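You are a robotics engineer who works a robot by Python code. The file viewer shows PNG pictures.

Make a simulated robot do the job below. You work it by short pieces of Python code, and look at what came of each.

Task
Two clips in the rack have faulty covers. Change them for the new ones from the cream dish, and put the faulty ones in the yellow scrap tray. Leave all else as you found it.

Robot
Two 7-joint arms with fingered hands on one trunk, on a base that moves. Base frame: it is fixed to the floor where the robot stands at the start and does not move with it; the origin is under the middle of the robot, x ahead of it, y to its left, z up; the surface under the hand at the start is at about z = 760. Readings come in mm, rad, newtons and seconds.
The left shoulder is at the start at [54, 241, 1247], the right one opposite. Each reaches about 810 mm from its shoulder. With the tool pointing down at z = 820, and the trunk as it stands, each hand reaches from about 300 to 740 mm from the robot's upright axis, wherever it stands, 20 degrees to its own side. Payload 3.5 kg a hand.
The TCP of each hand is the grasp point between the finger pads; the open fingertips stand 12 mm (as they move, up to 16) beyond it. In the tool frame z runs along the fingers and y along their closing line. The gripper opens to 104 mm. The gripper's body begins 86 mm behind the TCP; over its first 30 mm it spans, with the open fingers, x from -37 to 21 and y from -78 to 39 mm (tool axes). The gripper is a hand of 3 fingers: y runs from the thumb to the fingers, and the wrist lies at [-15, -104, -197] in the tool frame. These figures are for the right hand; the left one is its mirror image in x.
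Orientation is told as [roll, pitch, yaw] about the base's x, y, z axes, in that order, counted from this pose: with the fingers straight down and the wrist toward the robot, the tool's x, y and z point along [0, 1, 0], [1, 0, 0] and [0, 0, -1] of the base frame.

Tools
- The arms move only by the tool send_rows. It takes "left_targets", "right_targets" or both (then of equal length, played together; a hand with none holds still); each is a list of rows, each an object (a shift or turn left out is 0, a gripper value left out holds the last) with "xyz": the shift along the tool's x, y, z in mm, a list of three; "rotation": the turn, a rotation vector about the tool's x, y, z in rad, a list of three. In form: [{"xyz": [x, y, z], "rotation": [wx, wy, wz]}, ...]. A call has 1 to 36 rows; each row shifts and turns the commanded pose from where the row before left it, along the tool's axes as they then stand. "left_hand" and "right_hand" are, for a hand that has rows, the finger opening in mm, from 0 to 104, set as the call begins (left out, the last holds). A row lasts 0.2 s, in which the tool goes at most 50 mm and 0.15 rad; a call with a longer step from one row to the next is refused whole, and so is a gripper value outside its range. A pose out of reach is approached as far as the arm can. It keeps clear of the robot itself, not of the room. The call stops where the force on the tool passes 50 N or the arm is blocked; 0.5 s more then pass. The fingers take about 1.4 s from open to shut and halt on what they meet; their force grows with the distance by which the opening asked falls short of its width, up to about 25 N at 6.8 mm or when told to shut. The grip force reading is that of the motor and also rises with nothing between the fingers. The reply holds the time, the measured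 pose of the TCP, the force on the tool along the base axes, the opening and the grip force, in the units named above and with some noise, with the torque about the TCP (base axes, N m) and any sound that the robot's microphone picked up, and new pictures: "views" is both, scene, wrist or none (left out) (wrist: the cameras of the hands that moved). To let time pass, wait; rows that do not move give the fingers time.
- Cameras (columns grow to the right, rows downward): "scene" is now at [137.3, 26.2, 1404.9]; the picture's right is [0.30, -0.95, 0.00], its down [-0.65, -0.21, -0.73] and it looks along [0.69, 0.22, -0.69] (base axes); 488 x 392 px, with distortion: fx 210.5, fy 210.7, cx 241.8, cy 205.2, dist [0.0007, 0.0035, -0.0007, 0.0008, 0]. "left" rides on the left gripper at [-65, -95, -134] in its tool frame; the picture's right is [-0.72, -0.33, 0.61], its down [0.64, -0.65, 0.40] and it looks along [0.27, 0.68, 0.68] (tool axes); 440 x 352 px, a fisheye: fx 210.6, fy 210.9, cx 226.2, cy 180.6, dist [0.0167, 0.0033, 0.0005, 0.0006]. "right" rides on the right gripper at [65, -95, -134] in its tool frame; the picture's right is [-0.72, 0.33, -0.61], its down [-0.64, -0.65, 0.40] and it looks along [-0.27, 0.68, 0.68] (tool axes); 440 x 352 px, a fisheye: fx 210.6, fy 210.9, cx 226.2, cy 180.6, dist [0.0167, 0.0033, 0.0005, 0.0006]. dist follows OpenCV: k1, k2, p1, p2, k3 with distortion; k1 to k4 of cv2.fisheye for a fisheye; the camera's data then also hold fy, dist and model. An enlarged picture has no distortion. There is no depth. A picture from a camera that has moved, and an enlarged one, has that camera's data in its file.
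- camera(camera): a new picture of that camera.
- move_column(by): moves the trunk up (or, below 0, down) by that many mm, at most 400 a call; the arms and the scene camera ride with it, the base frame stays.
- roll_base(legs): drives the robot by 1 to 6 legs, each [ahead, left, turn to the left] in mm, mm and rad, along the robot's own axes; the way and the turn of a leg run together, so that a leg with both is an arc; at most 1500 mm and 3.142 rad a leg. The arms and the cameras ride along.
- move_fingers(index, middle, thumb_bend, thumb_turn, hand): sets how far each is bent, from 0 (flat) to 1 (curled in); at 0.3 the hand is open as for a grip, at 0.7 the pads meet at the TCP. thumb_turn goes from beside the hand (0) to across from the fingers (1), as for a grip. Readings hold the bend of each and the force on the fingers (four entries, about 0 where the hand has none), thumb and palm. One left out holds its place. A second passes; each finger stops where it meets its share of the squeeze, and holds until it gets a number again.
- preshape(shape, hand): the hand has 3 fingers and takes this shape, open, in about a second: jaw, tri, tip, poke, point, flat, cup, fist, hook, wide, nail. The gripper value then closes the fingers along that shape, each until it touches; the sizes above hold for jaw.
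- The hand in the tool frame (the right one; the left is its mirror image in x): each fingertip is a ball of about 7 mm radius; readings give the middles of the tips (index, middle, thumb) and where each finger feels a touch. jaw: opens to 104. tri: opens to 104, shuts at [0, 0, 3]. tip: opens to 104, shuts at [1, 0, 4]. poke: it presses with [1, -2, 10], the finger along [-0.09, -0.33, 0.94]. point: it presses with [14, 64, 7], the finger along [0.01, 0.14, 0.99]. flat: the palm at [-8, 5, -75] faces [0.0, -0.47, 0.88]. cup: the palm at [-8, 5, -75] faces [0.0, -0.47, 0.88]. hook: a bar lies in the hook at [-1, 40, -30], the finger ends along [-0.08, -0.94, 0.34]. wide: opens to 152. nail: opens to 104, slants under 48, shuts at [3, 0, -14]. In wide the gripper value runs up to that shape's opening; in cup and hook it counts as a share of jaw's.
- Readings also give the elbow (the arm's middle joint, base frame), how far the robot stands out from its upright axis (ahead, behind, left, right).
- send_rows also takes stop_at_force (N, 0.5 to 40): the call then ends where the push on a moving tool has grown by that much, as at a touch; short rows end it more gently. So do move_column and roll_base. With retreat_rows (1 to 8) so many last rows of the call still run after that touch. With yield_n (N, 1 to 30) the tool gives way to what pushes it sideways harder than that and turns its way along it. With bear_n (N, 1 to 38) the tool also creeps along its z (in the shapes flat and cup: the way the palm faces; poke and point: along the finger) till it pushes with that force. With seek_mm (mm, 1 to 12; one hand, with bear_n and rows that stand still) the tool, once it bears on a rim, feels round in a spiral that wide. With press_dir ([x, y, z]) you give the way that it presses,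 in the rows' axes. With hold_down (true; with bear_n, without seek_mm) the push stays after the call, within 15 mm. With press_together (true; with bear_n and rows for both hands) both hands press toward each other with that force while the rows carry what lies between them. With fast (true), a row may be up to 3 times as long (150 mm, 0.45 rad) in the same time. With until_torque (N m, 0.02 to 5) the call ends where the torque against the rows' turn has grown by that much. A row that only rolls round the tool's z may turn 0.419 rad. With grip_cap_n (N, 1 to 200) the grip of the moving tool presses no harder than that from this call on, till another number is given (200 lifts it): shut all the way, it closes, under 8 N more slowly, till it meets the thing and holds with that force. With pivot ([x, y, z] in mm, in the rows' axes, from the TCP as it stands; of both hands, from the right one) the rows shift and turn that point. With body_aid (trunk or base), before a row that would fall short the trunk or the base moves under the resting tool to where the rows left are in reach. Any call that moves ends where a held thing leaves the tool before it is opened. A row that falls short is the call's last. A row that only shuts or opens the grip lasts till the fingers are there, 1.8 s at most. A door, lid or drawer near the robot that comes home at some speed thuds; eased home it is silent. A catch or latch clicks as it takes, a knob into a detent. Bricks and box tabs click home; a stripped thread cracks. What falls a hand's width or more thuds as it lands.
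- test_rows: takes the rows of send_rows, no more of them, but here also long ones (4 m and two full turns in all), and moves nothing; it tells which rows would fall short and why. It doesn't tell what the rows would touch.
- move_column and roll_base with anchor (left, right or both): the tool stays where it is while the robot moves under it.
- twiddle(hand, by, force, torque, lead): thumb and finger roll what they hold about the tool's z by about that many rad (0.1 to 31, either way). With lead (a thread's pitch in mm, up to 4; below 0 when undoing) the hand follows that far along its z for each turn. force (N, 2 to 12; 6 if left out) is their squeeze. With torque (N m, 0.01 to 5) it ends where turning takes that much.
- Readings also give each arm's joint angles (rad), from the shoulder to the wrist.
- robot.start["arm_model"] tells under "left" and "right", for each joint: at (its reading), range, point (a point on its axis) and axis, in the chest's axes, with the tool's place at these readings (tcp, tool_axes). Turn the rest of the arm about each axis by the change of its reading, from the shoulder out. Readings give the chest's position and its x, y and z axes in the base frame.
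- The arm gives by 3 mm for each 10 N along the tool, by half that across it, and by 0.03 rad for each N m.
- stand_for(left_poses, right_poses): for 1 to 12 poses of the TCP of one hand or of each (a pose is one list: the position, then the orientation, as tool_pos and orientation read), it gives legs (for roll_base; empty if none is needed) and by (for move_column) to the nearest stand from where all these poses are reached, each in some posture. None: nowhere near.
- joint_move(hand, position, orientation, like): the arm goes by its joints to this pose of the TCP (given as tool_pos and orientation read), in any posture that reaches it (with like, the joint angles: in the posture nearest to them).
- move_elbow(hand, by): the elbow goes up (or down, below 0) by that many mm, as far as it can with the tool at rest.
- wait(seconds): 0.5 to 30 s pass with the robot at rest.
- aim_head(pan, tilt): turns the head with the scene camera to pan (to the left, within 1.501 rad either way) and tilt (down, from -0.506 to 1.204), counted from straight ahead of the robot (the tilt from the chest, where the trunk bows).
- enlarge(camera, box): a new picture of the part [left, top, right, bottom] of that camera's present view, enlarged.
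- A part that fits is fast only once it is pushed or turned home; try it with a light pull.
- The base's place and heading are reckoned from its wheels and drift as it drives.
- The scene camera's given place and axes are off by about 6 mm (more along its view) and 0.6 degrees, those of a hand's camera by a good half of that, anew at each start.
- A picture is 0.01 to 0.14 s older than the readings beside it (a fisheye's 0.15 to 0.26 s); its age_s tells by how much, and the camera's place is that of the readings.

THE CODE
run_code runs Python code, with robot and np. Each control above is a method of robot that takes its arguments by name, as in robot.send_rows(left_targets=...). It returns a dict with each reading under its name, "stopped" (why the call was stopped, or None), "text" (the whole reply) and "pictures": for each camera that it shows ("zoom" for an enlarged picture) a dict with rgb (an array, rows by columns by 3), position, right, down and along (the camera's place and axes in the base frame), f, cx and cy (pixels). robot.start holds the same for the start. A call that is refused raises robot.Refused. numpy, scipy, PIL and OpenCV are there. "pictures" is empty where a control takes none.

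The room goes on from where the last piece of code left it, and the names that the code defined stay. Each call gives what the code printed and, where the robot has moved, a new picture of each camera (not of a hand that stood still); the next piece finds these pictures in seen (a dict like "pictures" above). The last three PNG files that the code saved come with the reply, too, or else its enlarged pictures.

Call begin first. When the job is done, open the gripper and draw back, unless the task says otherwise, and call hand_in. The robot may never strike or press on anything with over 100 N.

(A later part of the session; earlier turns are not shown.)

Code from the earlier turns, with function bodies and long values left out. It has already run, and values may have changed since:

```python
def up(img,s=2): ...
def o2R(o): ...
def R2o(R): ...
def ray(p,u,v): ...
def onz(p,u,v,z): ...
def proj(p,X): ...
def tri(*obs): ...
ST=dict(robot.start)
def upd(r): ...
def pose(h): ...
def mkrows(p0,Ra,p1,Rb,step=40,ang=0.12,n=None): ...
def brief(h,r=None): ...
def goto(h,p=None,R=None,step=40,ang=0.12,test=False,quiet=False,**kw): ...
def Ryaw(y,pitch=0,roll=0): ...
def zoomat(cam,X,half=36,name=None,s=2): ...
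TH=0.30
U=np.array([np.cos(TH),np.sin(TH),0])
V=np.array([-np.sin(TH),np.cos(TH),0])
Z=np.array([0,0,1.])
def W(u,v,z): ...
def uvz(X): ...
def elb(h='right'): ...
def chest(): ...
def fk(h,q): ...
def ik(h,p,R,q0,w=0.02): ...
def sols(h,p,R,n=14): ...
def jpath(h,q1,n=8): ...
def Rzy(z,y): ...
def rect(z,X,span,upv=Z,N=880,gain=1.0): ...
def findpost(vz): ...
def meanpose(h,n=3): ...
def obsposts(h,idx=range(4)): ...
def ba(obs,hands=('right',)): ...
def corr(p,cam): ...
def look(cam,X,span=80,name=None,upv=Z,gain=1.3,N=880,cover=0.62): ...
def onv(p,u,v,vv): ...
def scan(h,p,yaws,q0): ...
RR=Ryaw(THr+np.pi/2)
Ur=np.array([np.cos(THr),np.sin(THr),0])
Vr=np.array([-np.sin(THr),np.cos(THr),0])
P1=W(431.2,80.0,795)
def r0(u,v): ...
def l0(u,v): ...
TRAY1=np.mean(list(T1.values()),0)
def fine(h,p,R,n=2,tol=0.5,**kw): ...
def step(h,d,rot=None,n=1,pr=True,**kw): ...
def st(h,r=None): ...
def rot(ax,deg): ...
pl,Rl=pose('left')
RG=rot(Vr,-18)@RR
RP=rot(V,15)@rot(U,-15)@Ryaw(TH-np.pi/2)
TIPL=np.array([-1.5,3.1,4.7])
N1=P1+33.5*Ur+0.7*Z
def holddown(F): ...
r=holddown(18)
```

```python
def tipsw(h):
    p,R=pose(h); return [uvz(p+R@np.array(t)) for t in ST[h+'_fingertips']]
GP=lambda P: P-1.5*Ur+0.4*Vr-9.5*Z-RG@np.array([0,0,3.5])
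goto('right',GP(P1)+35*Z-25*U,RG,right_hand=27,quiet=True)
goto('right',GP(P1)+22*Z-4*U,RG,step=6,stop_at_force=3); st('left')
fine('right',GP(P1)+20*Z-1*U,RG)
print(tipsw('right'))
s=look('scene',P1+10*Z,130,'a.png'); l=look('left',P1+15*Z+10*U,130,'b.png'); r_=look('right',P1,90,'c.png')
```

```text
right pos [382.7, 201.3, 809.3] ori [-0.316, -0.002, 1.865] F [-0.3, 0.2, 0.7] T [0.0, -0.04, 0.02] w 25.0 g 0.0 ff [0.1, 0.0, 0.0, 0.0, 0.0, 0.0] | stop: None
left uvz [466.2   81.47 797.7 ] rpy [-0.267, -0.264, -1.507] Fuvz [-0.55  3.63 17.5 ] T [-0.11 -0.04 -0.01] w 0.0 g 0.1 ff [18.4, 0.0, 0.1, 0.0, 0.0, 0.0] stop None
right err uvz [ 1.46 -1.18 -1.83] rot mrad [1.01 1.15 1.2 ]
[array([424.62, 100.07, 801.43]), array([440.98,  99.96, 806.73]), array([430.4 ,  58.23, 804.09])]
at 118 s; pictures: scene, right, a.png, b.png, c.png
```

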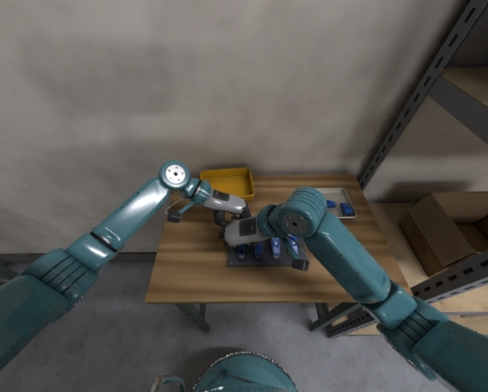

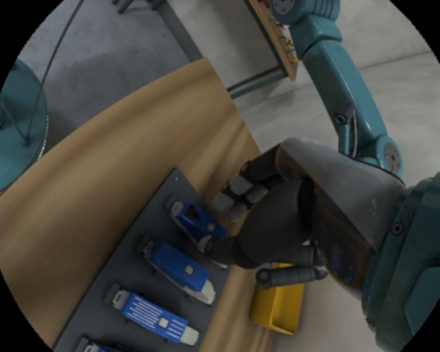

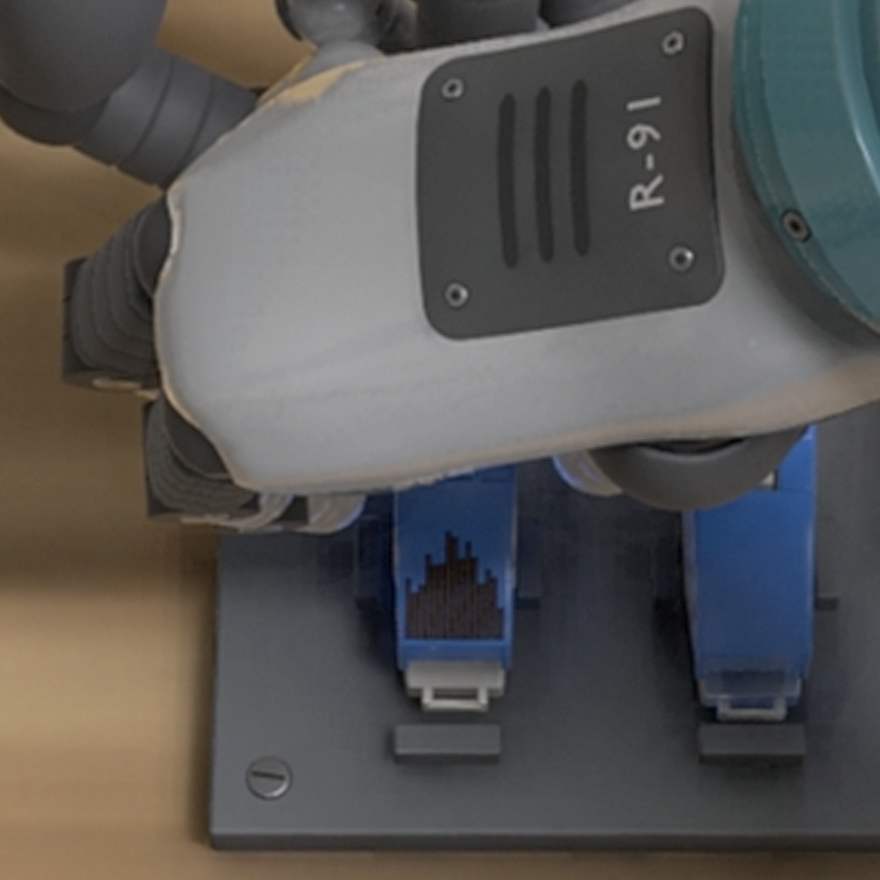

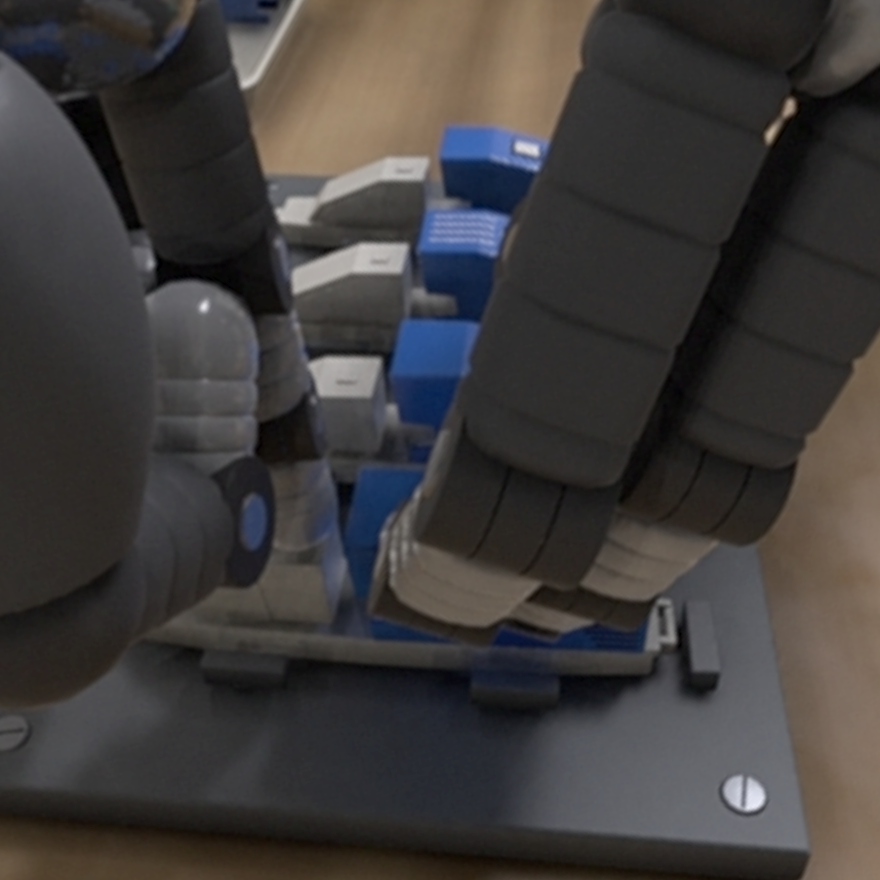

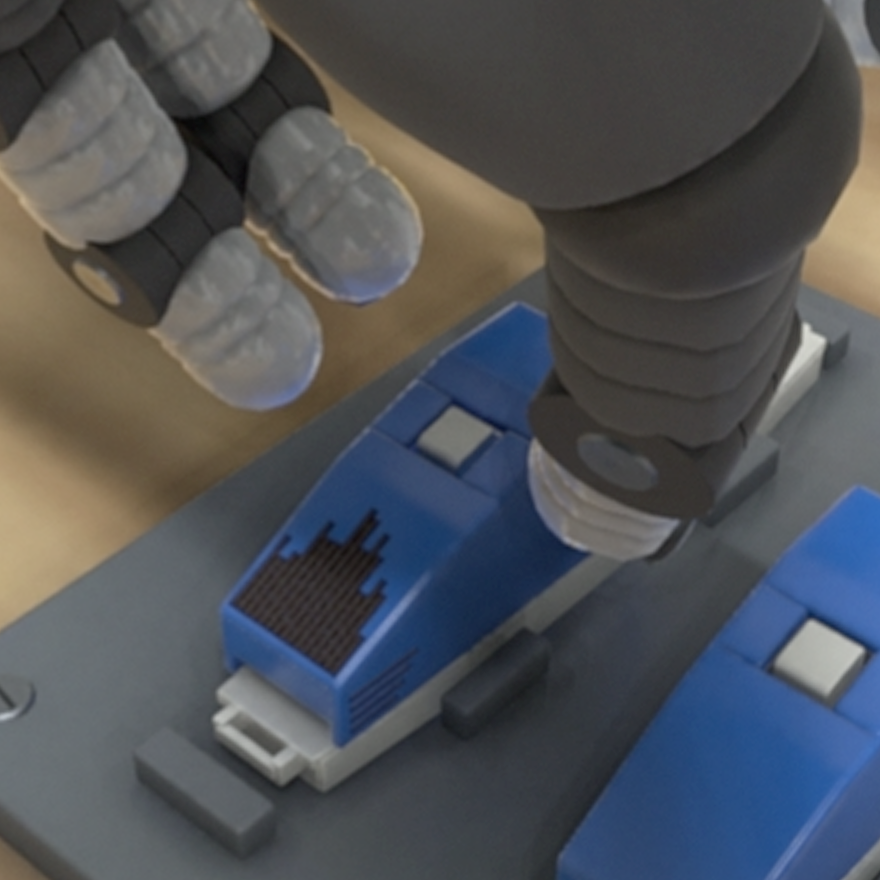

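```python
step('right',-9*Z+0.5*V,n=3,stop_at_force=3)
p,_=pose('right'); tgt=GP(P1)+0.6*Z-0.6*V+0.3*U
step('right',tgt-p,n=4,stop_at_force=3); print(tipsw('right'))
r=step('right',[0,0,0],n=8,right_hand=0,grip_cap_n=22); print(tipsw('right'))
G1p,G1R=pose('right')
for i in range(4):
    r=step('right',1.2*Z,n=2,stop_at_force=10); st('left')
    if r['stopped'] or ST['right_wrist_force'][2]<-9: break
print([l for l in r['text'].split('\n') if not l.startswith(('left_','right_'))])
l=look('left',P1-5*Z+10*U,110,'a.png'); r_=look('right',P1,70,'b.png')
```

```text
right uvz [429.93  80.96 797.9 ] rpy [-0.313, -0.001, 1.564] Fuvz [ 0.76 -0.24 -0.3 ] T [-0.01 -0.02  0.01] w 25.0 g 0.0 ff [0.1, 0.0, 0.1, 0.1, 0.1, 0.1] stop None
    left_touch [[2.2, 2.9, 10.4], None, None]
right uvz [428.56  78.25 789.4 ] rpy [-0.315, -0.001, 1.564] Fuvz [ 0.12  0.38 -0.3 ] T [0.02 0.02 0.  ] w 25.0 g 0.1 ff [0.0, 0.1, 0.1, 0.1, 0.0, 0.0] stop None
    left_touch [[3.1, 2.9, 9.6], None, None]
[array([424.11,  99.08, 783.82]), array([440.47,  98.97, 789.15]), array([429.89,  57.24, 786.49])]
right uvz [428.71  78.72 789.1 ] rpy [-0.315, -0.001, 1.563] Fuvz [1.85 0.89 0.2 ] T [ 0.04  0.01 -0.02] w 12.7 g 22.0 ff [14.3, 6.1, 0.1, 0.0, 19.0, 0.1] stop None
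    left_touch [[3.9, 4.1, 9.7], None, None]
    right_touch [[6.9, 8.7, 4.6], [-10.7, 10.0, 4.4], [0.1, -8.9, 3.0]]
[array([423.02,  91.57, 783.33]), array([440.72,  93.73, 789.41]), array([429.19,  65.52, 786.02])]
right uvz [428.53  78.47 789.3 ] rpy [-0.313, -0.005, 1.564] Fuvz [ 2.65  3.16 -1.  ] T [ 0.06 -0.01 -0.01] w 12.8 g 21.9 ff [15.0, 7.2, 0.0, 0.0, 18.2, 0.0] stop None
    left_touch [[3.4, 1.7, 10.4], None, None]
    right_touch [[7.1, 9.7, 5.4], [-11.5, 9.9, 3.9], [-0.1, -8.3, 4.4]]
left uvz [466.21  80.84 799.3 ] rpy [-0.269, -0.269, -1.505] Fuvz [-0.14 -0.79 17.1 ] T [-0.09 -0.01  0.01] w 0.0 g 0.1 ff [17.1, 0.0, 0.1, 0.0, 0.0, 0.1] stop None
right uvz [428.26  79.28 790.3 ] rpy [-0.313, -0.001, 1.564] Fuvz [ 1.13  3.31 -0.6 ] T [ 0.05 -0.01  0.04] w 12.7 g 21.4 ff [13.7, 7.4, 0.0, 0.0, 18.3, 0.0] stop None
    left_touch [[3.5, -0.6, 9.6], None, None]
    right_touch [[7.6, 9.3, 4.7], [-10.9, 10.0, 3.8], [0.2, -8.1, 3.1]]
left uvz [466.78  79.61 797.3 ] rpy [-0.269, -0.269, -1.505] Fuvz [-0.33 -3.77 17.  ] T [-0.07  0.    0.02] w 0.0 g 0.0 ff [16.8, 0.0, 0.0, 0.0, 0.0, 0.0] stop None
right uvz [428.72  78.41 793.  ] rpy [-0.313, -0.003, 1.564] Fuvz [-0.06  1.17 -0.8 ] T [0.03 0.01 0.01] w 12.7 g 22.3 ff [13.9, 6.6, 0.0, 0.0, 19.9, 0.0] stop None
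    left_touch [[0.6, -7.6, 5.9], None, None]
    right_touch [[7.1, 8.3, 3.9], [-10.8, 10.0, 3.9], [-0.2, -8.1, 2.7]]
    heard pop
left uvz [467.2   80.32 796.2 ] rpy [-0.265, -0.263, -1.503] Fuvz [ 2.73 -1.68 18.2 ] T [0.04 0.01 0.02] w 0.0 g 0.0 ff [17.2, 0.0, 0.0, 0.1, 0.1, 0.1] stop None
right uvz [428.11  78.8  795.6 ] rpy [-0.314, -0.001, 1.565] Fuvz [-0.87  0.9  -1.7 ] T [0.01 0.05 0.05] w 12.8 g 22.0 ff [14.7, 6.5, 0.0, 0.0, 20.0, 0.0] stop None
    left_touch [[2.1, -9.2, 6.5], None, None]
    right_touch [[2.9, 9.7, 4.3], [-11.5, 9.2, 2.9], [-1.6, -9.0, 3.3]]
left uvz [466.45  79.92 796.  ] rpy [-0.266, -0.262, -1.506] Fuvz [-0.95 -1.38 18.3 ] T [0.14 0.04 0.02] w 0.0 g 0.1 ff [18.1, 0.0, 0.0, 0.1, 0.0, 0.1] stop None
['time_s: 127.4', "right joints allow a turn about the tool's z of: [0.873, -3.491]", 'trunk travel left (down, up): [-243.0, 511.0]', 'robot x, y, heading: [-22.4, 77.0, 0.293]', 'stands out: [577.0, 240.0, 386.0, 358.0]', 'chest position: [34.9, 94.5, 1148.2]', 'chest axes: [[0.9428, 0.2829, -0.1766], [-0.2874, 0.9578, 0.0001], [0.1691, 0.0507, 0.9843]]', 'head pan, tilt: [0.002, 0.902]']
at 127 s; pictures: scene, right, a.png, b.png
```

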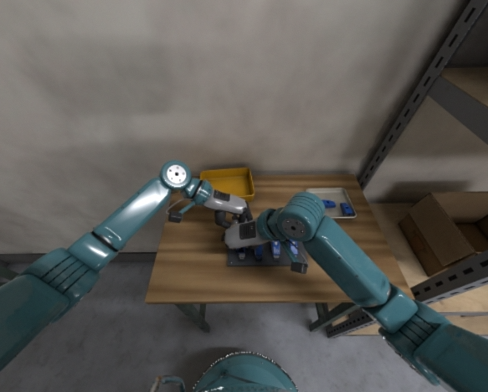

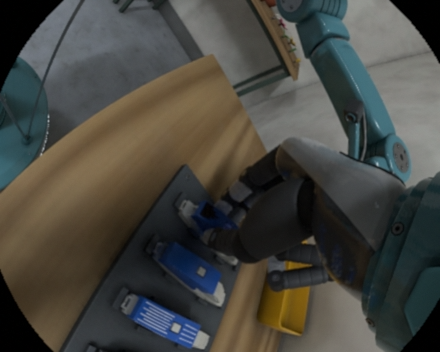

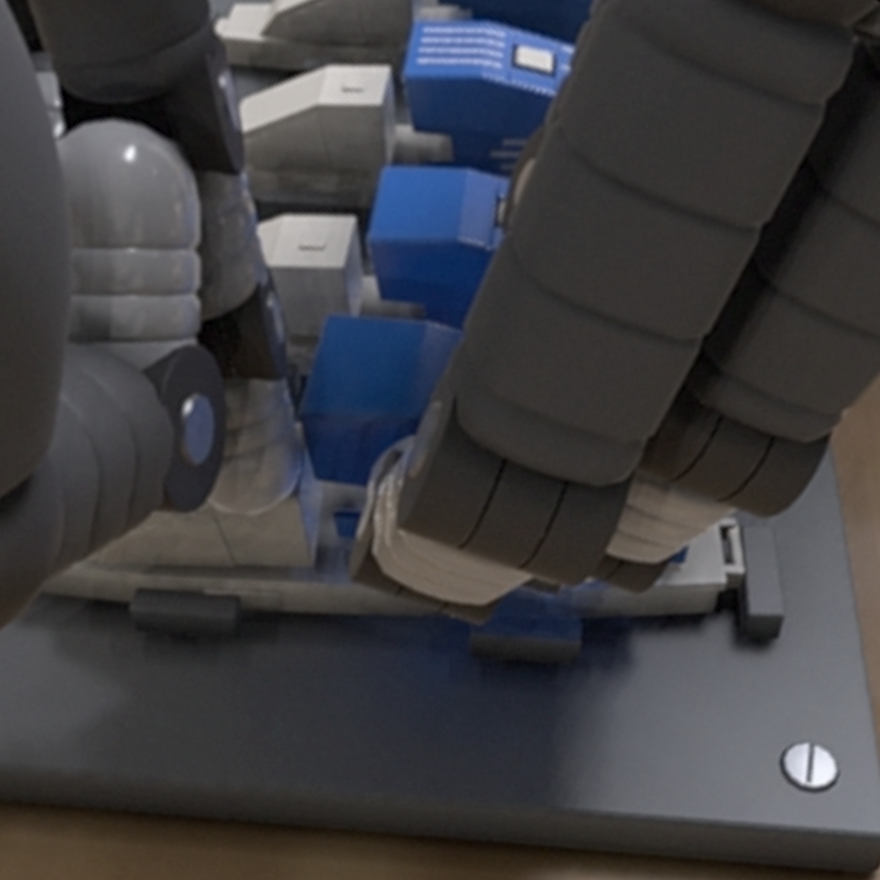

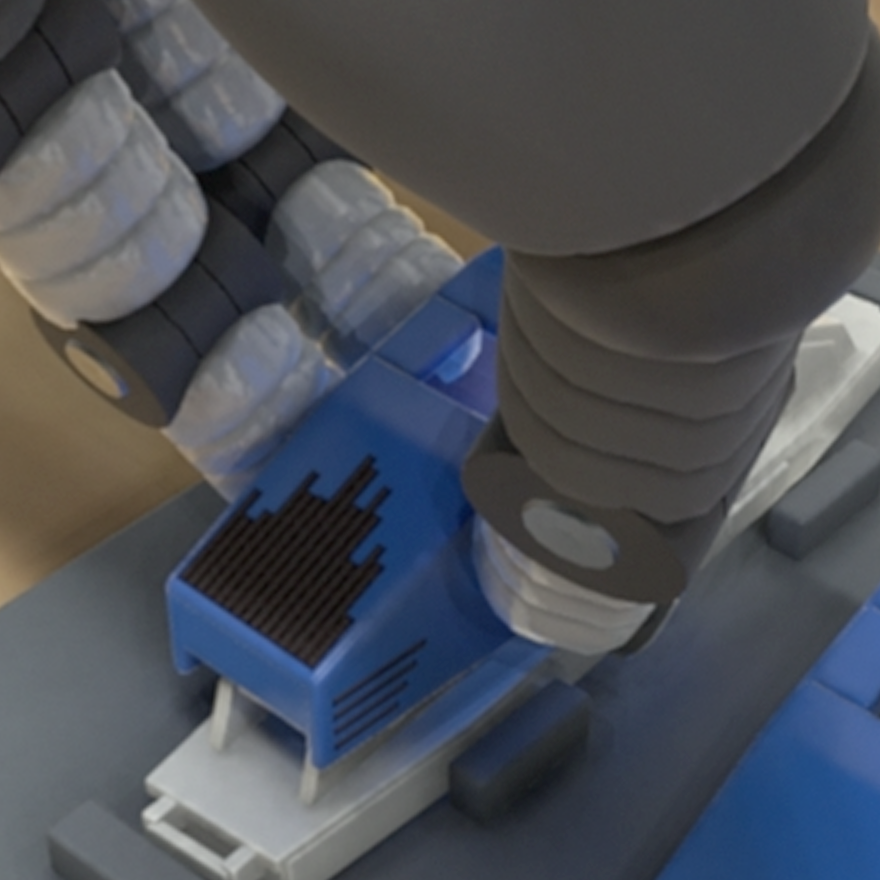

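```python
for i in range(3):
    r=step('right',5*Z,n=2,stop_at_force=4)
    if r['stopped']: break
l=look('left',P1-0*Z+10*U,110,'a.png'); r_=look('right',P1,80,'b.png')
```

```text
right uvz [427.35  78.73 800.7 ] rpy [-0.315, -0.002, 1.565] Fuvz [-0.45  0.56 -0.3 ] T [ 0.04  0.02 -0.02] w 12.2 g 22.1 ff [14.8, 6.4, 0.1, 0.0, 20.0, 0.0] stop None
    left_touch [[0.8, -7.9, 6.5], None, None]
    right_touch [[2.8, 10.3, 3.7], [-11.0, 8.6, 2.5], [0.2, -8.7, 2.2]]
right uvz [429.08  79.24 806.  ] rpy [-0.315, -0.002, 1.565] Fuvz [0.27 0.54 0.2 ] T [ 0.02 -0.02  0.  ] w 11.6 g 22.3 ff [13.1, 7.9, 0.0, 0.0, 21.0, 0.0] stop None
    left_touch [[2.4, -4.7, 6.7], None, None]
    right_touch [[7.2, 9.1, 4.0], [-10.8, 9.0, 3.9], [0.6, -9.3, 3.5]]
right uvz [429.07  78.19 809.6 ] rpy [-0.315, -0.002, 1.565] Fuvz [ 1.02 -0.42 -0.4 ] T [-0.03 -0.02 -0.02] w 11.6 g 22.1 ff [13.6, 7.8, 0.1, 0.1, 21.4, 0.0] stop None
    left_touch [[3.2, -2.3, 7.6], None, None]
    right_touch [[7.0, 9.0, 4.3], [-9.6, 9.7, 3.1], [0.3, -8.7, 3.1]]
at 131 s; pictures: scene, right, a.png, b.png
```

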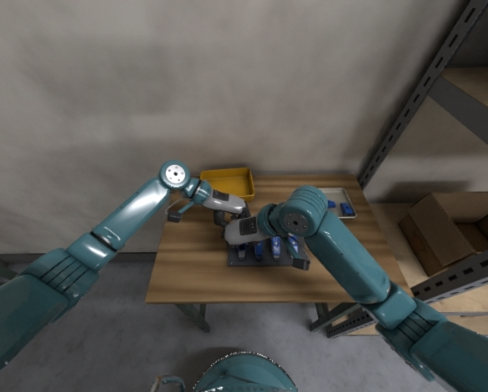

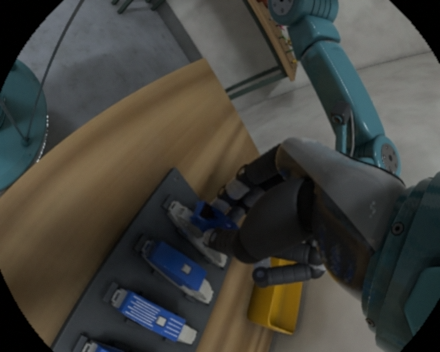

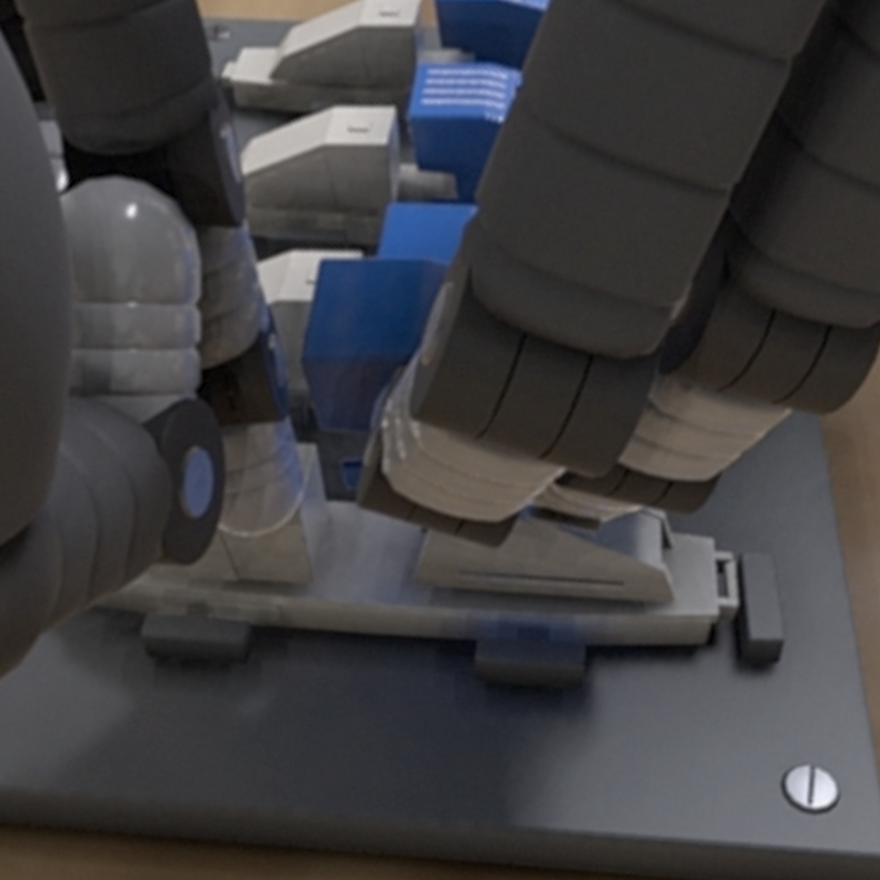

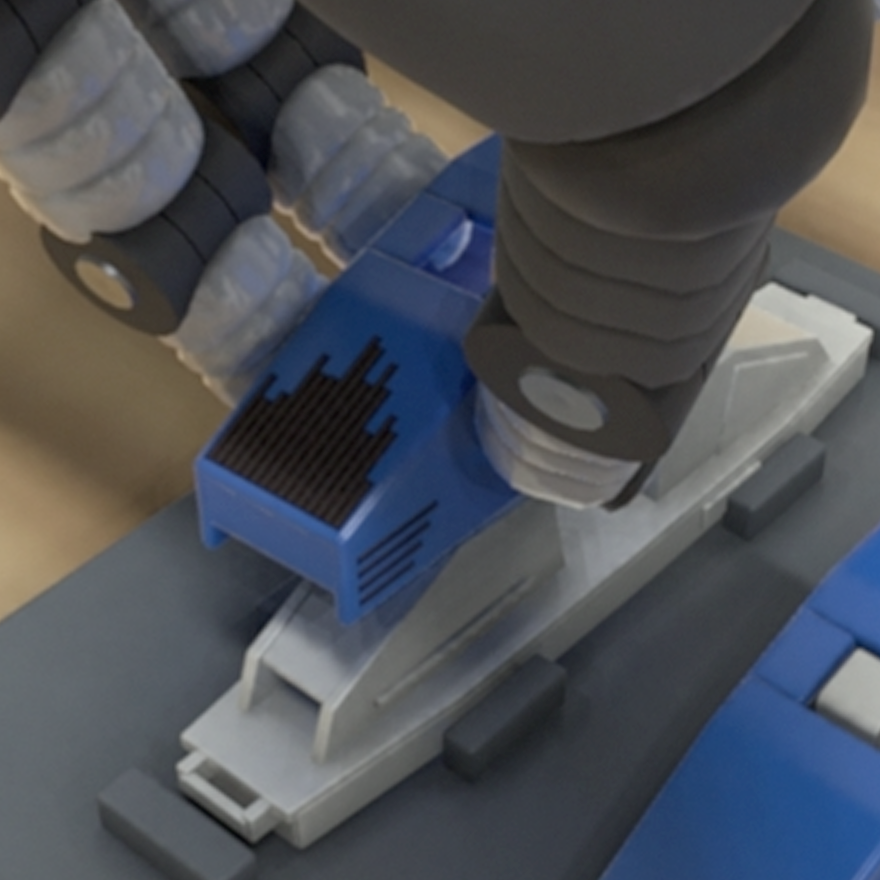

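```python
step('right',10*Z-1*U,n=3,stop_at_force=4)
step('right',25*Z-20*U,n=3)
step('right',20*Z-30*V-10*U,n=3)
step('left',12*Z,n=4)
l=look('left',P1-10*Z,90,'a.png'); 
step('left',50*Z+30*V,n=3)
r_=look('right',P1-10*Z,90,'b.png'); s=look('scene',P1-10*Z+15*U,130,'c.png')
```

```text
right uvz [426.95  79.79 820.5 ] rpy [-0.316, -0.002, 1.564] Fuvz [ 0.07  0.92 -0.2 ] T [ 0.02 -0.02  0.02] w 11.9 g 21.7 ff [14.1, 7.1, 0.0, 0.1, 21.3, 0.0] stop None
    left_touch [[0.2, 4.8, 9.0], None, None]
    right_touch [[7.7, 8.3, 3.9], [-11.4, 10.4, 3.7], [-0.7, -9.0, 2.8]]
right uvz [407.46  78.7  845.9 ] rpy [-0.315, -0.001, 1.564] Fuvz [0.2  0.98 0.3 ] T [0.02 0.   0.02] w 11.9 g 21.8 ff [14.2, 6.8, 0.0, 0.0, 21.0, 0.0] stop None
    left_touch [[-0.9, 3.8, 7.8], None, None]
    right_touch [[7.0, 8.5, 4.2], [-10.9, 10.2, 4.5], [-0.2, -8.5, 3.3]]
right uvz [396.72  49.05 864.3 ] rpy [-0.315, -0.003, 1.564] Fuvz [ 0.01 -0.63  0.  ] T [-0.01  0.03 -0.01] w 11.9 g 22.0 ff [14.2, 6.7, 0.0, 0.1, 20.9, 0.0] stop None
    left_touch [[-1.3, -2.5, 5.8], None, None]
    right_touch [[7.3, 8.0, 3.7], [-11.2, 9.8, 3.9], [0.1, -8.5, 3.3]]
left uvz [466.39  80.05 798.9 ] rpy [-0.266, -0.265, -1.506] Fuvz [ 0.48 -0.46  3.9 ] T [ 0.04 -0.02  0.  ] w 0.0 g 0.1 ff [3.1, 0.0, 0.0, 0.0, 0.0, 0.1] stop None
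    left_touch [[-1.1, -9.8, 4.5], None, None]
    right_touch [[3.7, 10.5, 3.8], [-9.1, 8.8, 3.1], [0.2, -8.6, 2.7]]
left uvz [465.   111.78 847.4 ] rpy [-0.268, -0.259, -1.507] Fuvz [-0.29  0.09  0.4 ] T [ 0.02 -0.02  0.01] w 0.0 g 0.1 ff [0.0, 0.1, 0.0, 0.0, 0.0, 0.0] stop None
    right_touch [[3.6, 8.7, 4.0], [-9.0, 9.7, 2.7], [-1.4, -8.4, 2.1]]
at 138 s; pictures: scene, right, left, a.png, b.png, c.png
```

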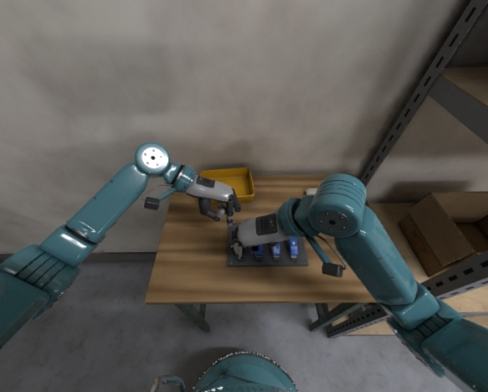

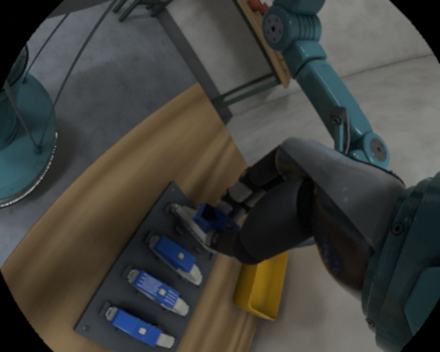

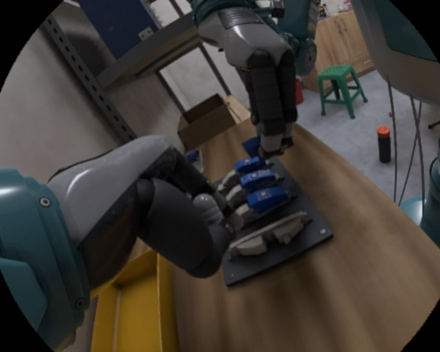

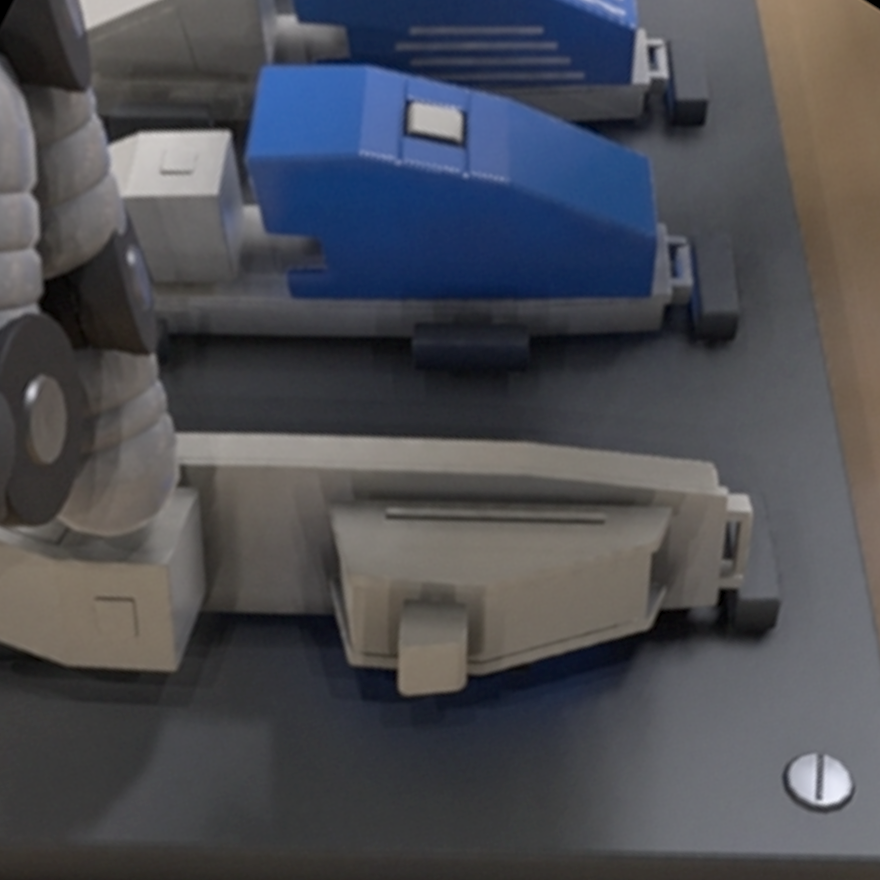

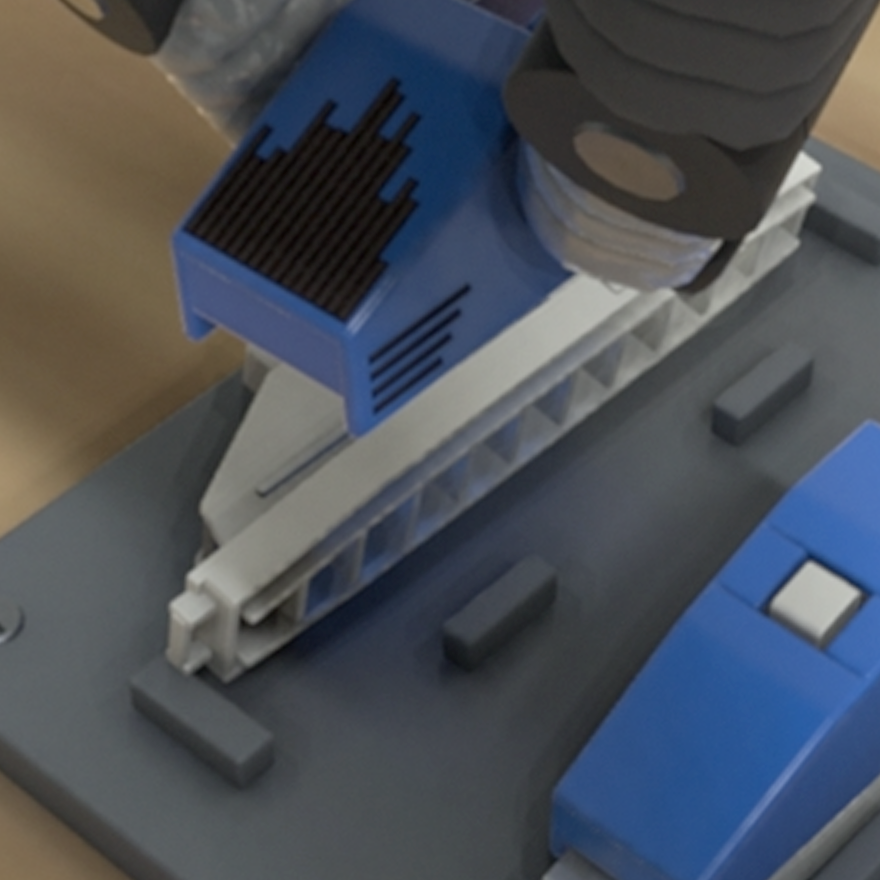

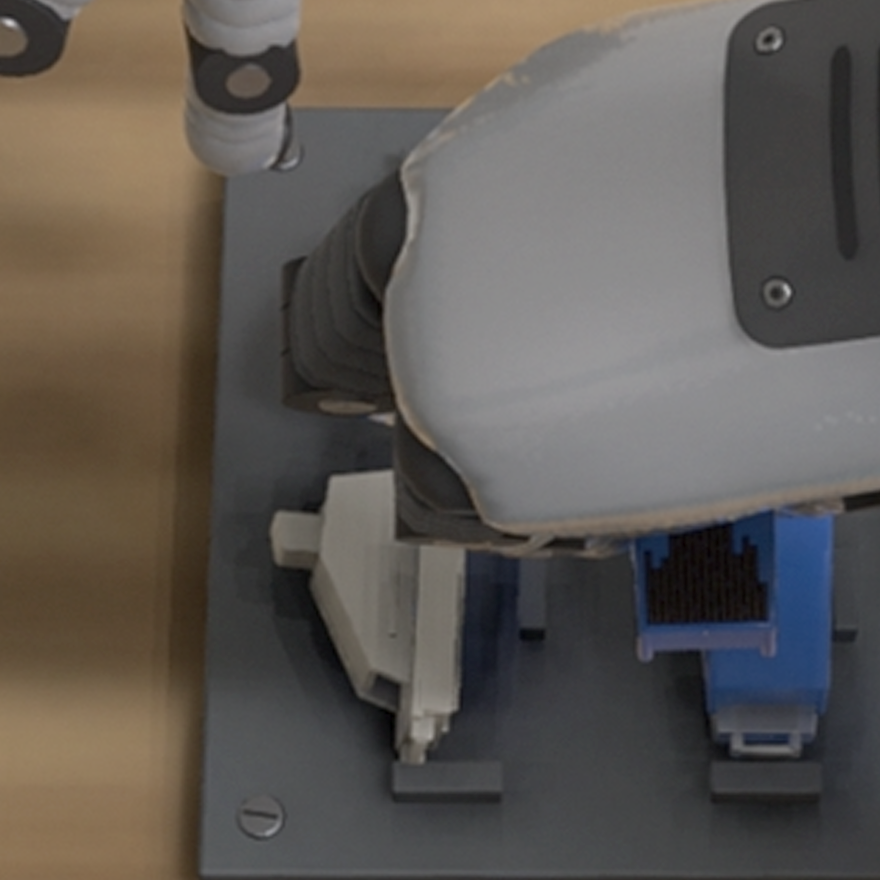

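```python
goto('left',W(450,290,900),RP,quiet=True)
RT=Ryaw(TH+np.radians(50))
goto('right',W(480,40,870),rot(V,-8)@Ryaw(TH+np.radians(70)),quiet=True); elb()
goto('right',W(640,95,850),RT); elb()
s=look('scene',TRAY1,260,'a.png'); r_=look('right',W(645,100,780),200,'b.png')
```

```text
right elbow uvz [ 256.81 -213.74  904.6 ] dist to post 190.0 q [0.726, 0.213, -0.539, 1.948, 0.764, -1.578, -0.429]
right pos [584.7, 278.1, 849.1] ori [0.009, 0.002, 1.172] F [0.0, -0.3, 0.0] T [-0.01, -0.01, 0.0] w 12.6 g 22.1 ff [15.5, 5.4, 0.0, 0.0, 20.8, 0.1] | stop: None
right elbow uvz [ 348.44 -139.82 1005.3 ] dist to post 251.0 q [1.199, -0.024, -0.721, 0.958, 0.789, -1.183, -0.288]
at 143 s; pictures: scene, right, left, a.png, b.png
```

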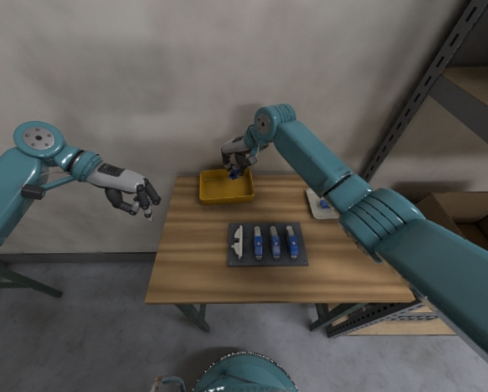

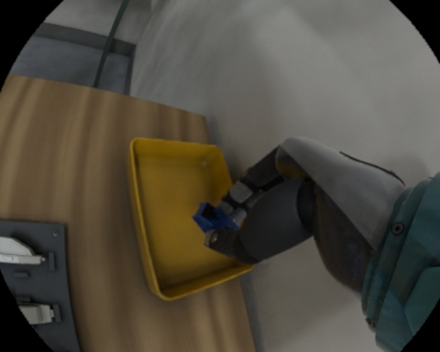

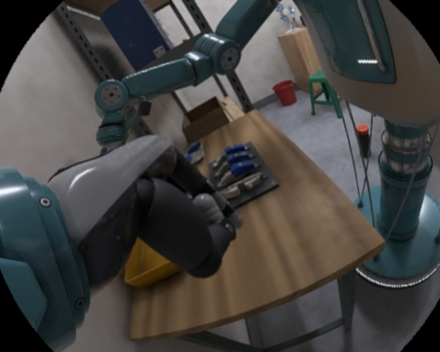

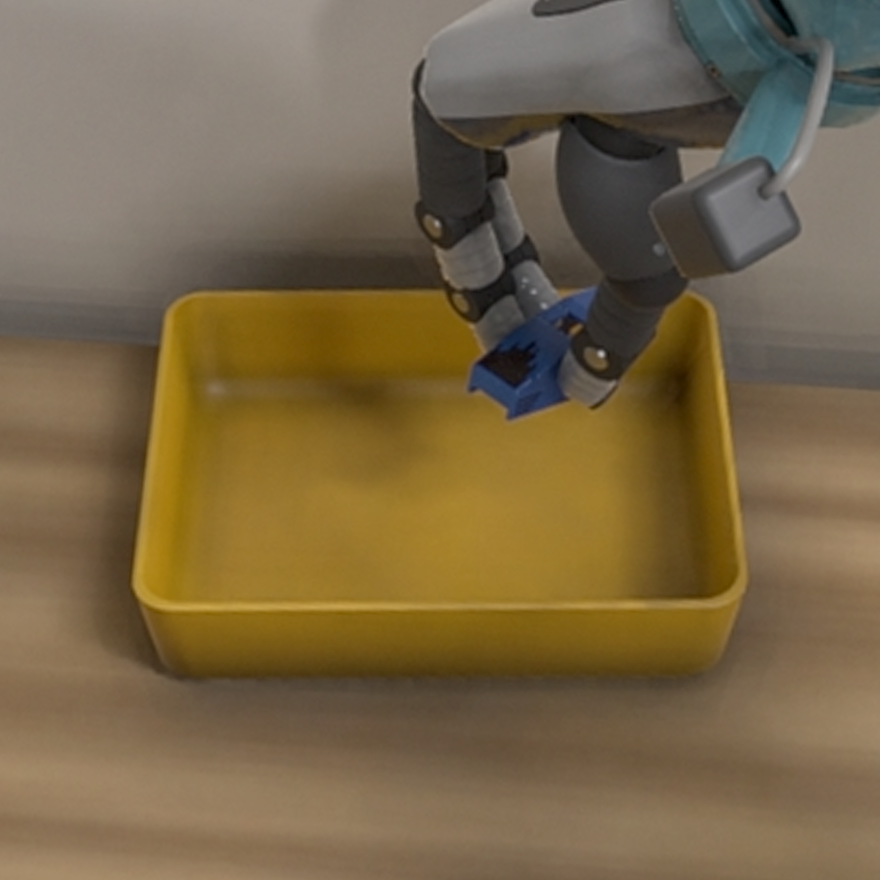

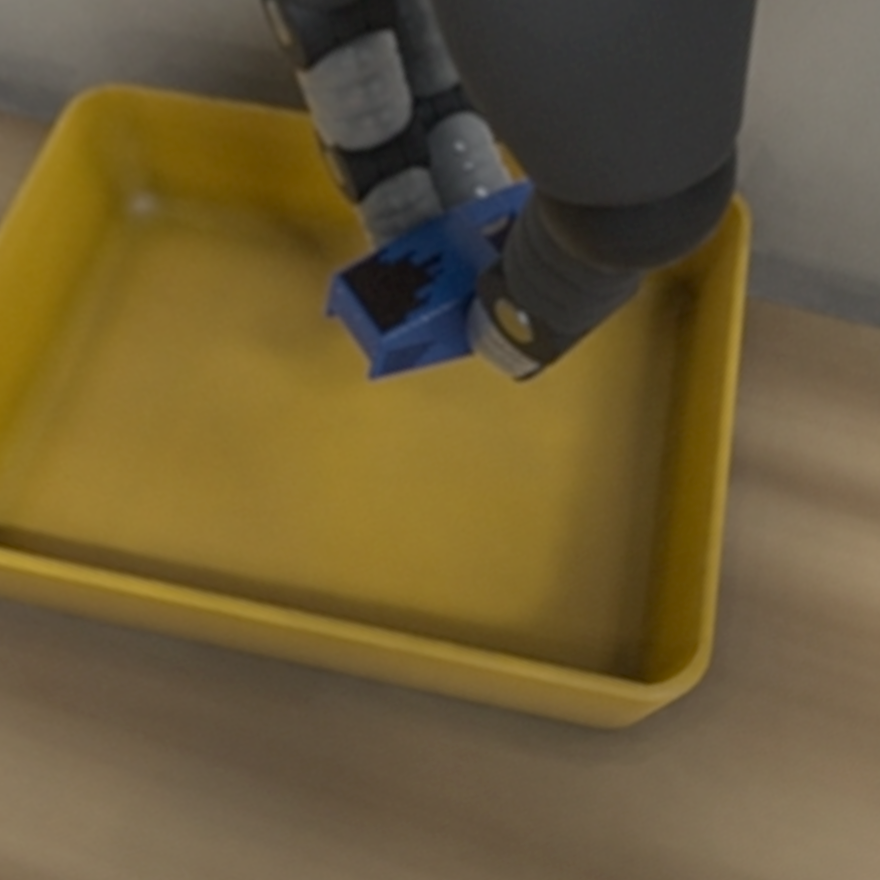

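```python
RT2=RT@rot([0,1,0],-24)
goto('right',W(650,140,830),RT2); elb()
step('right',-32*Z,n=4,stop_at_force=2.5)
r=step('right',-22*Z,n=11,stop_at_force=2)
r=step('right',[0,0,0],n=6,right_hand=32)
r=step('right',65*Z,n=4)
r_=look('right',W(650,140,775),170,'b.png')
```

```text
right pos [579.5, 326.8, 829.5] ori [-0.428, -0.004, 1.169] F [0.3, -0.6, -0.6] T [-0.01, 0.02, 0.0] w 12.5 g 22.6 ff [15.4, 5.7, 0.0, 0.0, 21.0, 0.0] | stop: None
right elbow uvz [ 349.97 -110.87 1022.3 ] dist to post 280.0 q [1.288, -0.089, -1.225, 0.977, 0.497, -0.997, 0.089]
right uvz [648.73 141.3  798.  ] rpy [-0.428, -0.004, 0.869] Fuvz [-0.04  0.22 -0.9 ] T [0.03 0.01 0.  ] w 12.2 g 22.6 ff [14.5, 6.5, 0.0, 0.0, 20.9, 0.1] stop None
    right_touch [[4.0, 9.1, 4.2], [-12.5, 9.9, 4.0], [-4.0, -9.3, 2.6]]
right uvz [649.92 143.44 779.9 ] rpy [-0.426, -0.003, 0.869] Fuvz [ 0.1  -0.03  0.5 ] T [ 0.    0.04 -0.01] w 12.6 g 21.8 ff [12.9, 6.8, 0.0, 0.1, 20.1, 0.1] stop stopped in row 11 (right hand): the force on the tool changed by as much as was asked; the commanded pose now lies on the row's line, as far along as the tool got
    right_touch [[8.6, 8.5, 4.0], [-13.0, 11.6, 4.7], [-1.1, -8.3, 2.6]]
right uvz [649.89 143.35 779.8 ] rpy [-0.426, -0.001, 0.869] Fuvz [-0.01  0.63  0.1 ] T [ 0.   -0.02  0.01] w 33.0 g 0.2 ff [0.1, 0.1, 0.1, 0.1, 0.0, 0.0] stop None
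right uvz [648.4  141.92 844.4 ] rpy [-0.426, -0.001, 0.869] Fuvz [0.02 0.73 0.7 ] T [ 0.01 -0.01  0.07] w 33.0 g 0.0 ff [0.1, 0.0, 0.0, 0.0, 0.0, 0.0] stop None
at 152 s; pictures: scene, right, b.png
```

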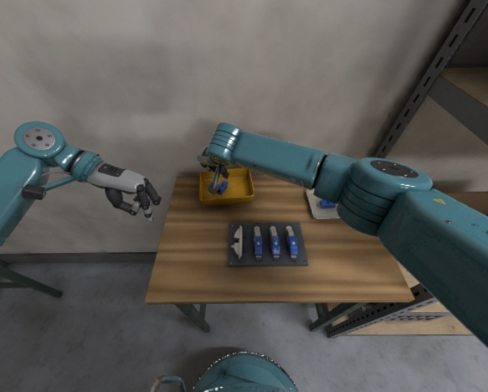

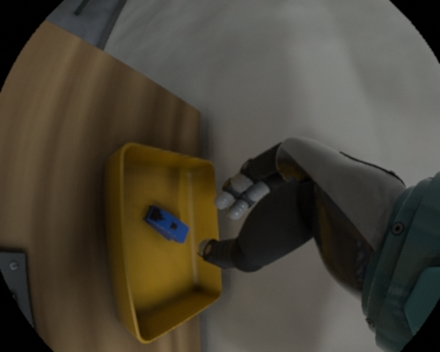

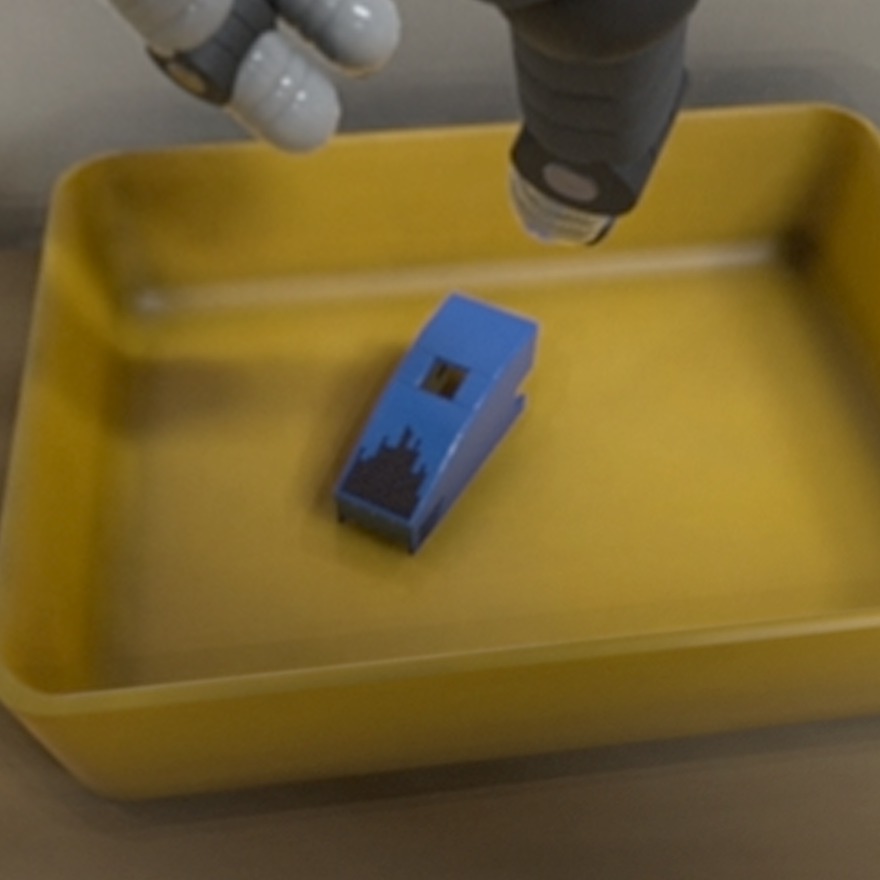

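```python
goto('right',W(535,20,845),Ryaw(TH)); elb()
m1=look('right',P1+18*U-15*Z,125,'a.png',upv=U)
goto('right',W(440,20,850),rot(V,-22)@Ryaw(TH+0.1)); elb()
m2=look('right',P1+0*U-15*Z,90,'b.png')
```

```text
right pos [506.8, 176.1, 845.7] ori [0.006, -0.001, 0.307] F [0.1, 0.0, 0.3] T [0.03, 0.03, 0.01] w 33.0 g 0.0 ff [0.0, 0.1, 0.1, 0.1, 0.0, 0.0] | stop: None
right elbow uvz [ 332.26 -256.76 1004.4 ] dist to post 133.0 q [1.21, 0.4, -1.262, 1.82, 0.489, -1.546, 1.236]
right pos [414.2, 149.6, 850.9] ori [-0.044, -0.382, 0.403] F [0.3, -0.7, 0.1] T [0.0, 0.01, 0.0] w 33.0 g 0.0 ff [0.0, 0.0, 0.0, 0.0, 0.0, 0.1] | stop: None
right elbow uvz [ 296.81 -280.02  971.7 ] dist to post 115.0 q [1.073, 0.494, -1.564, 2.297, -0.131, -1.74, 1.45]
at 156 s; pictures: scene, right, a.png, b.png
```

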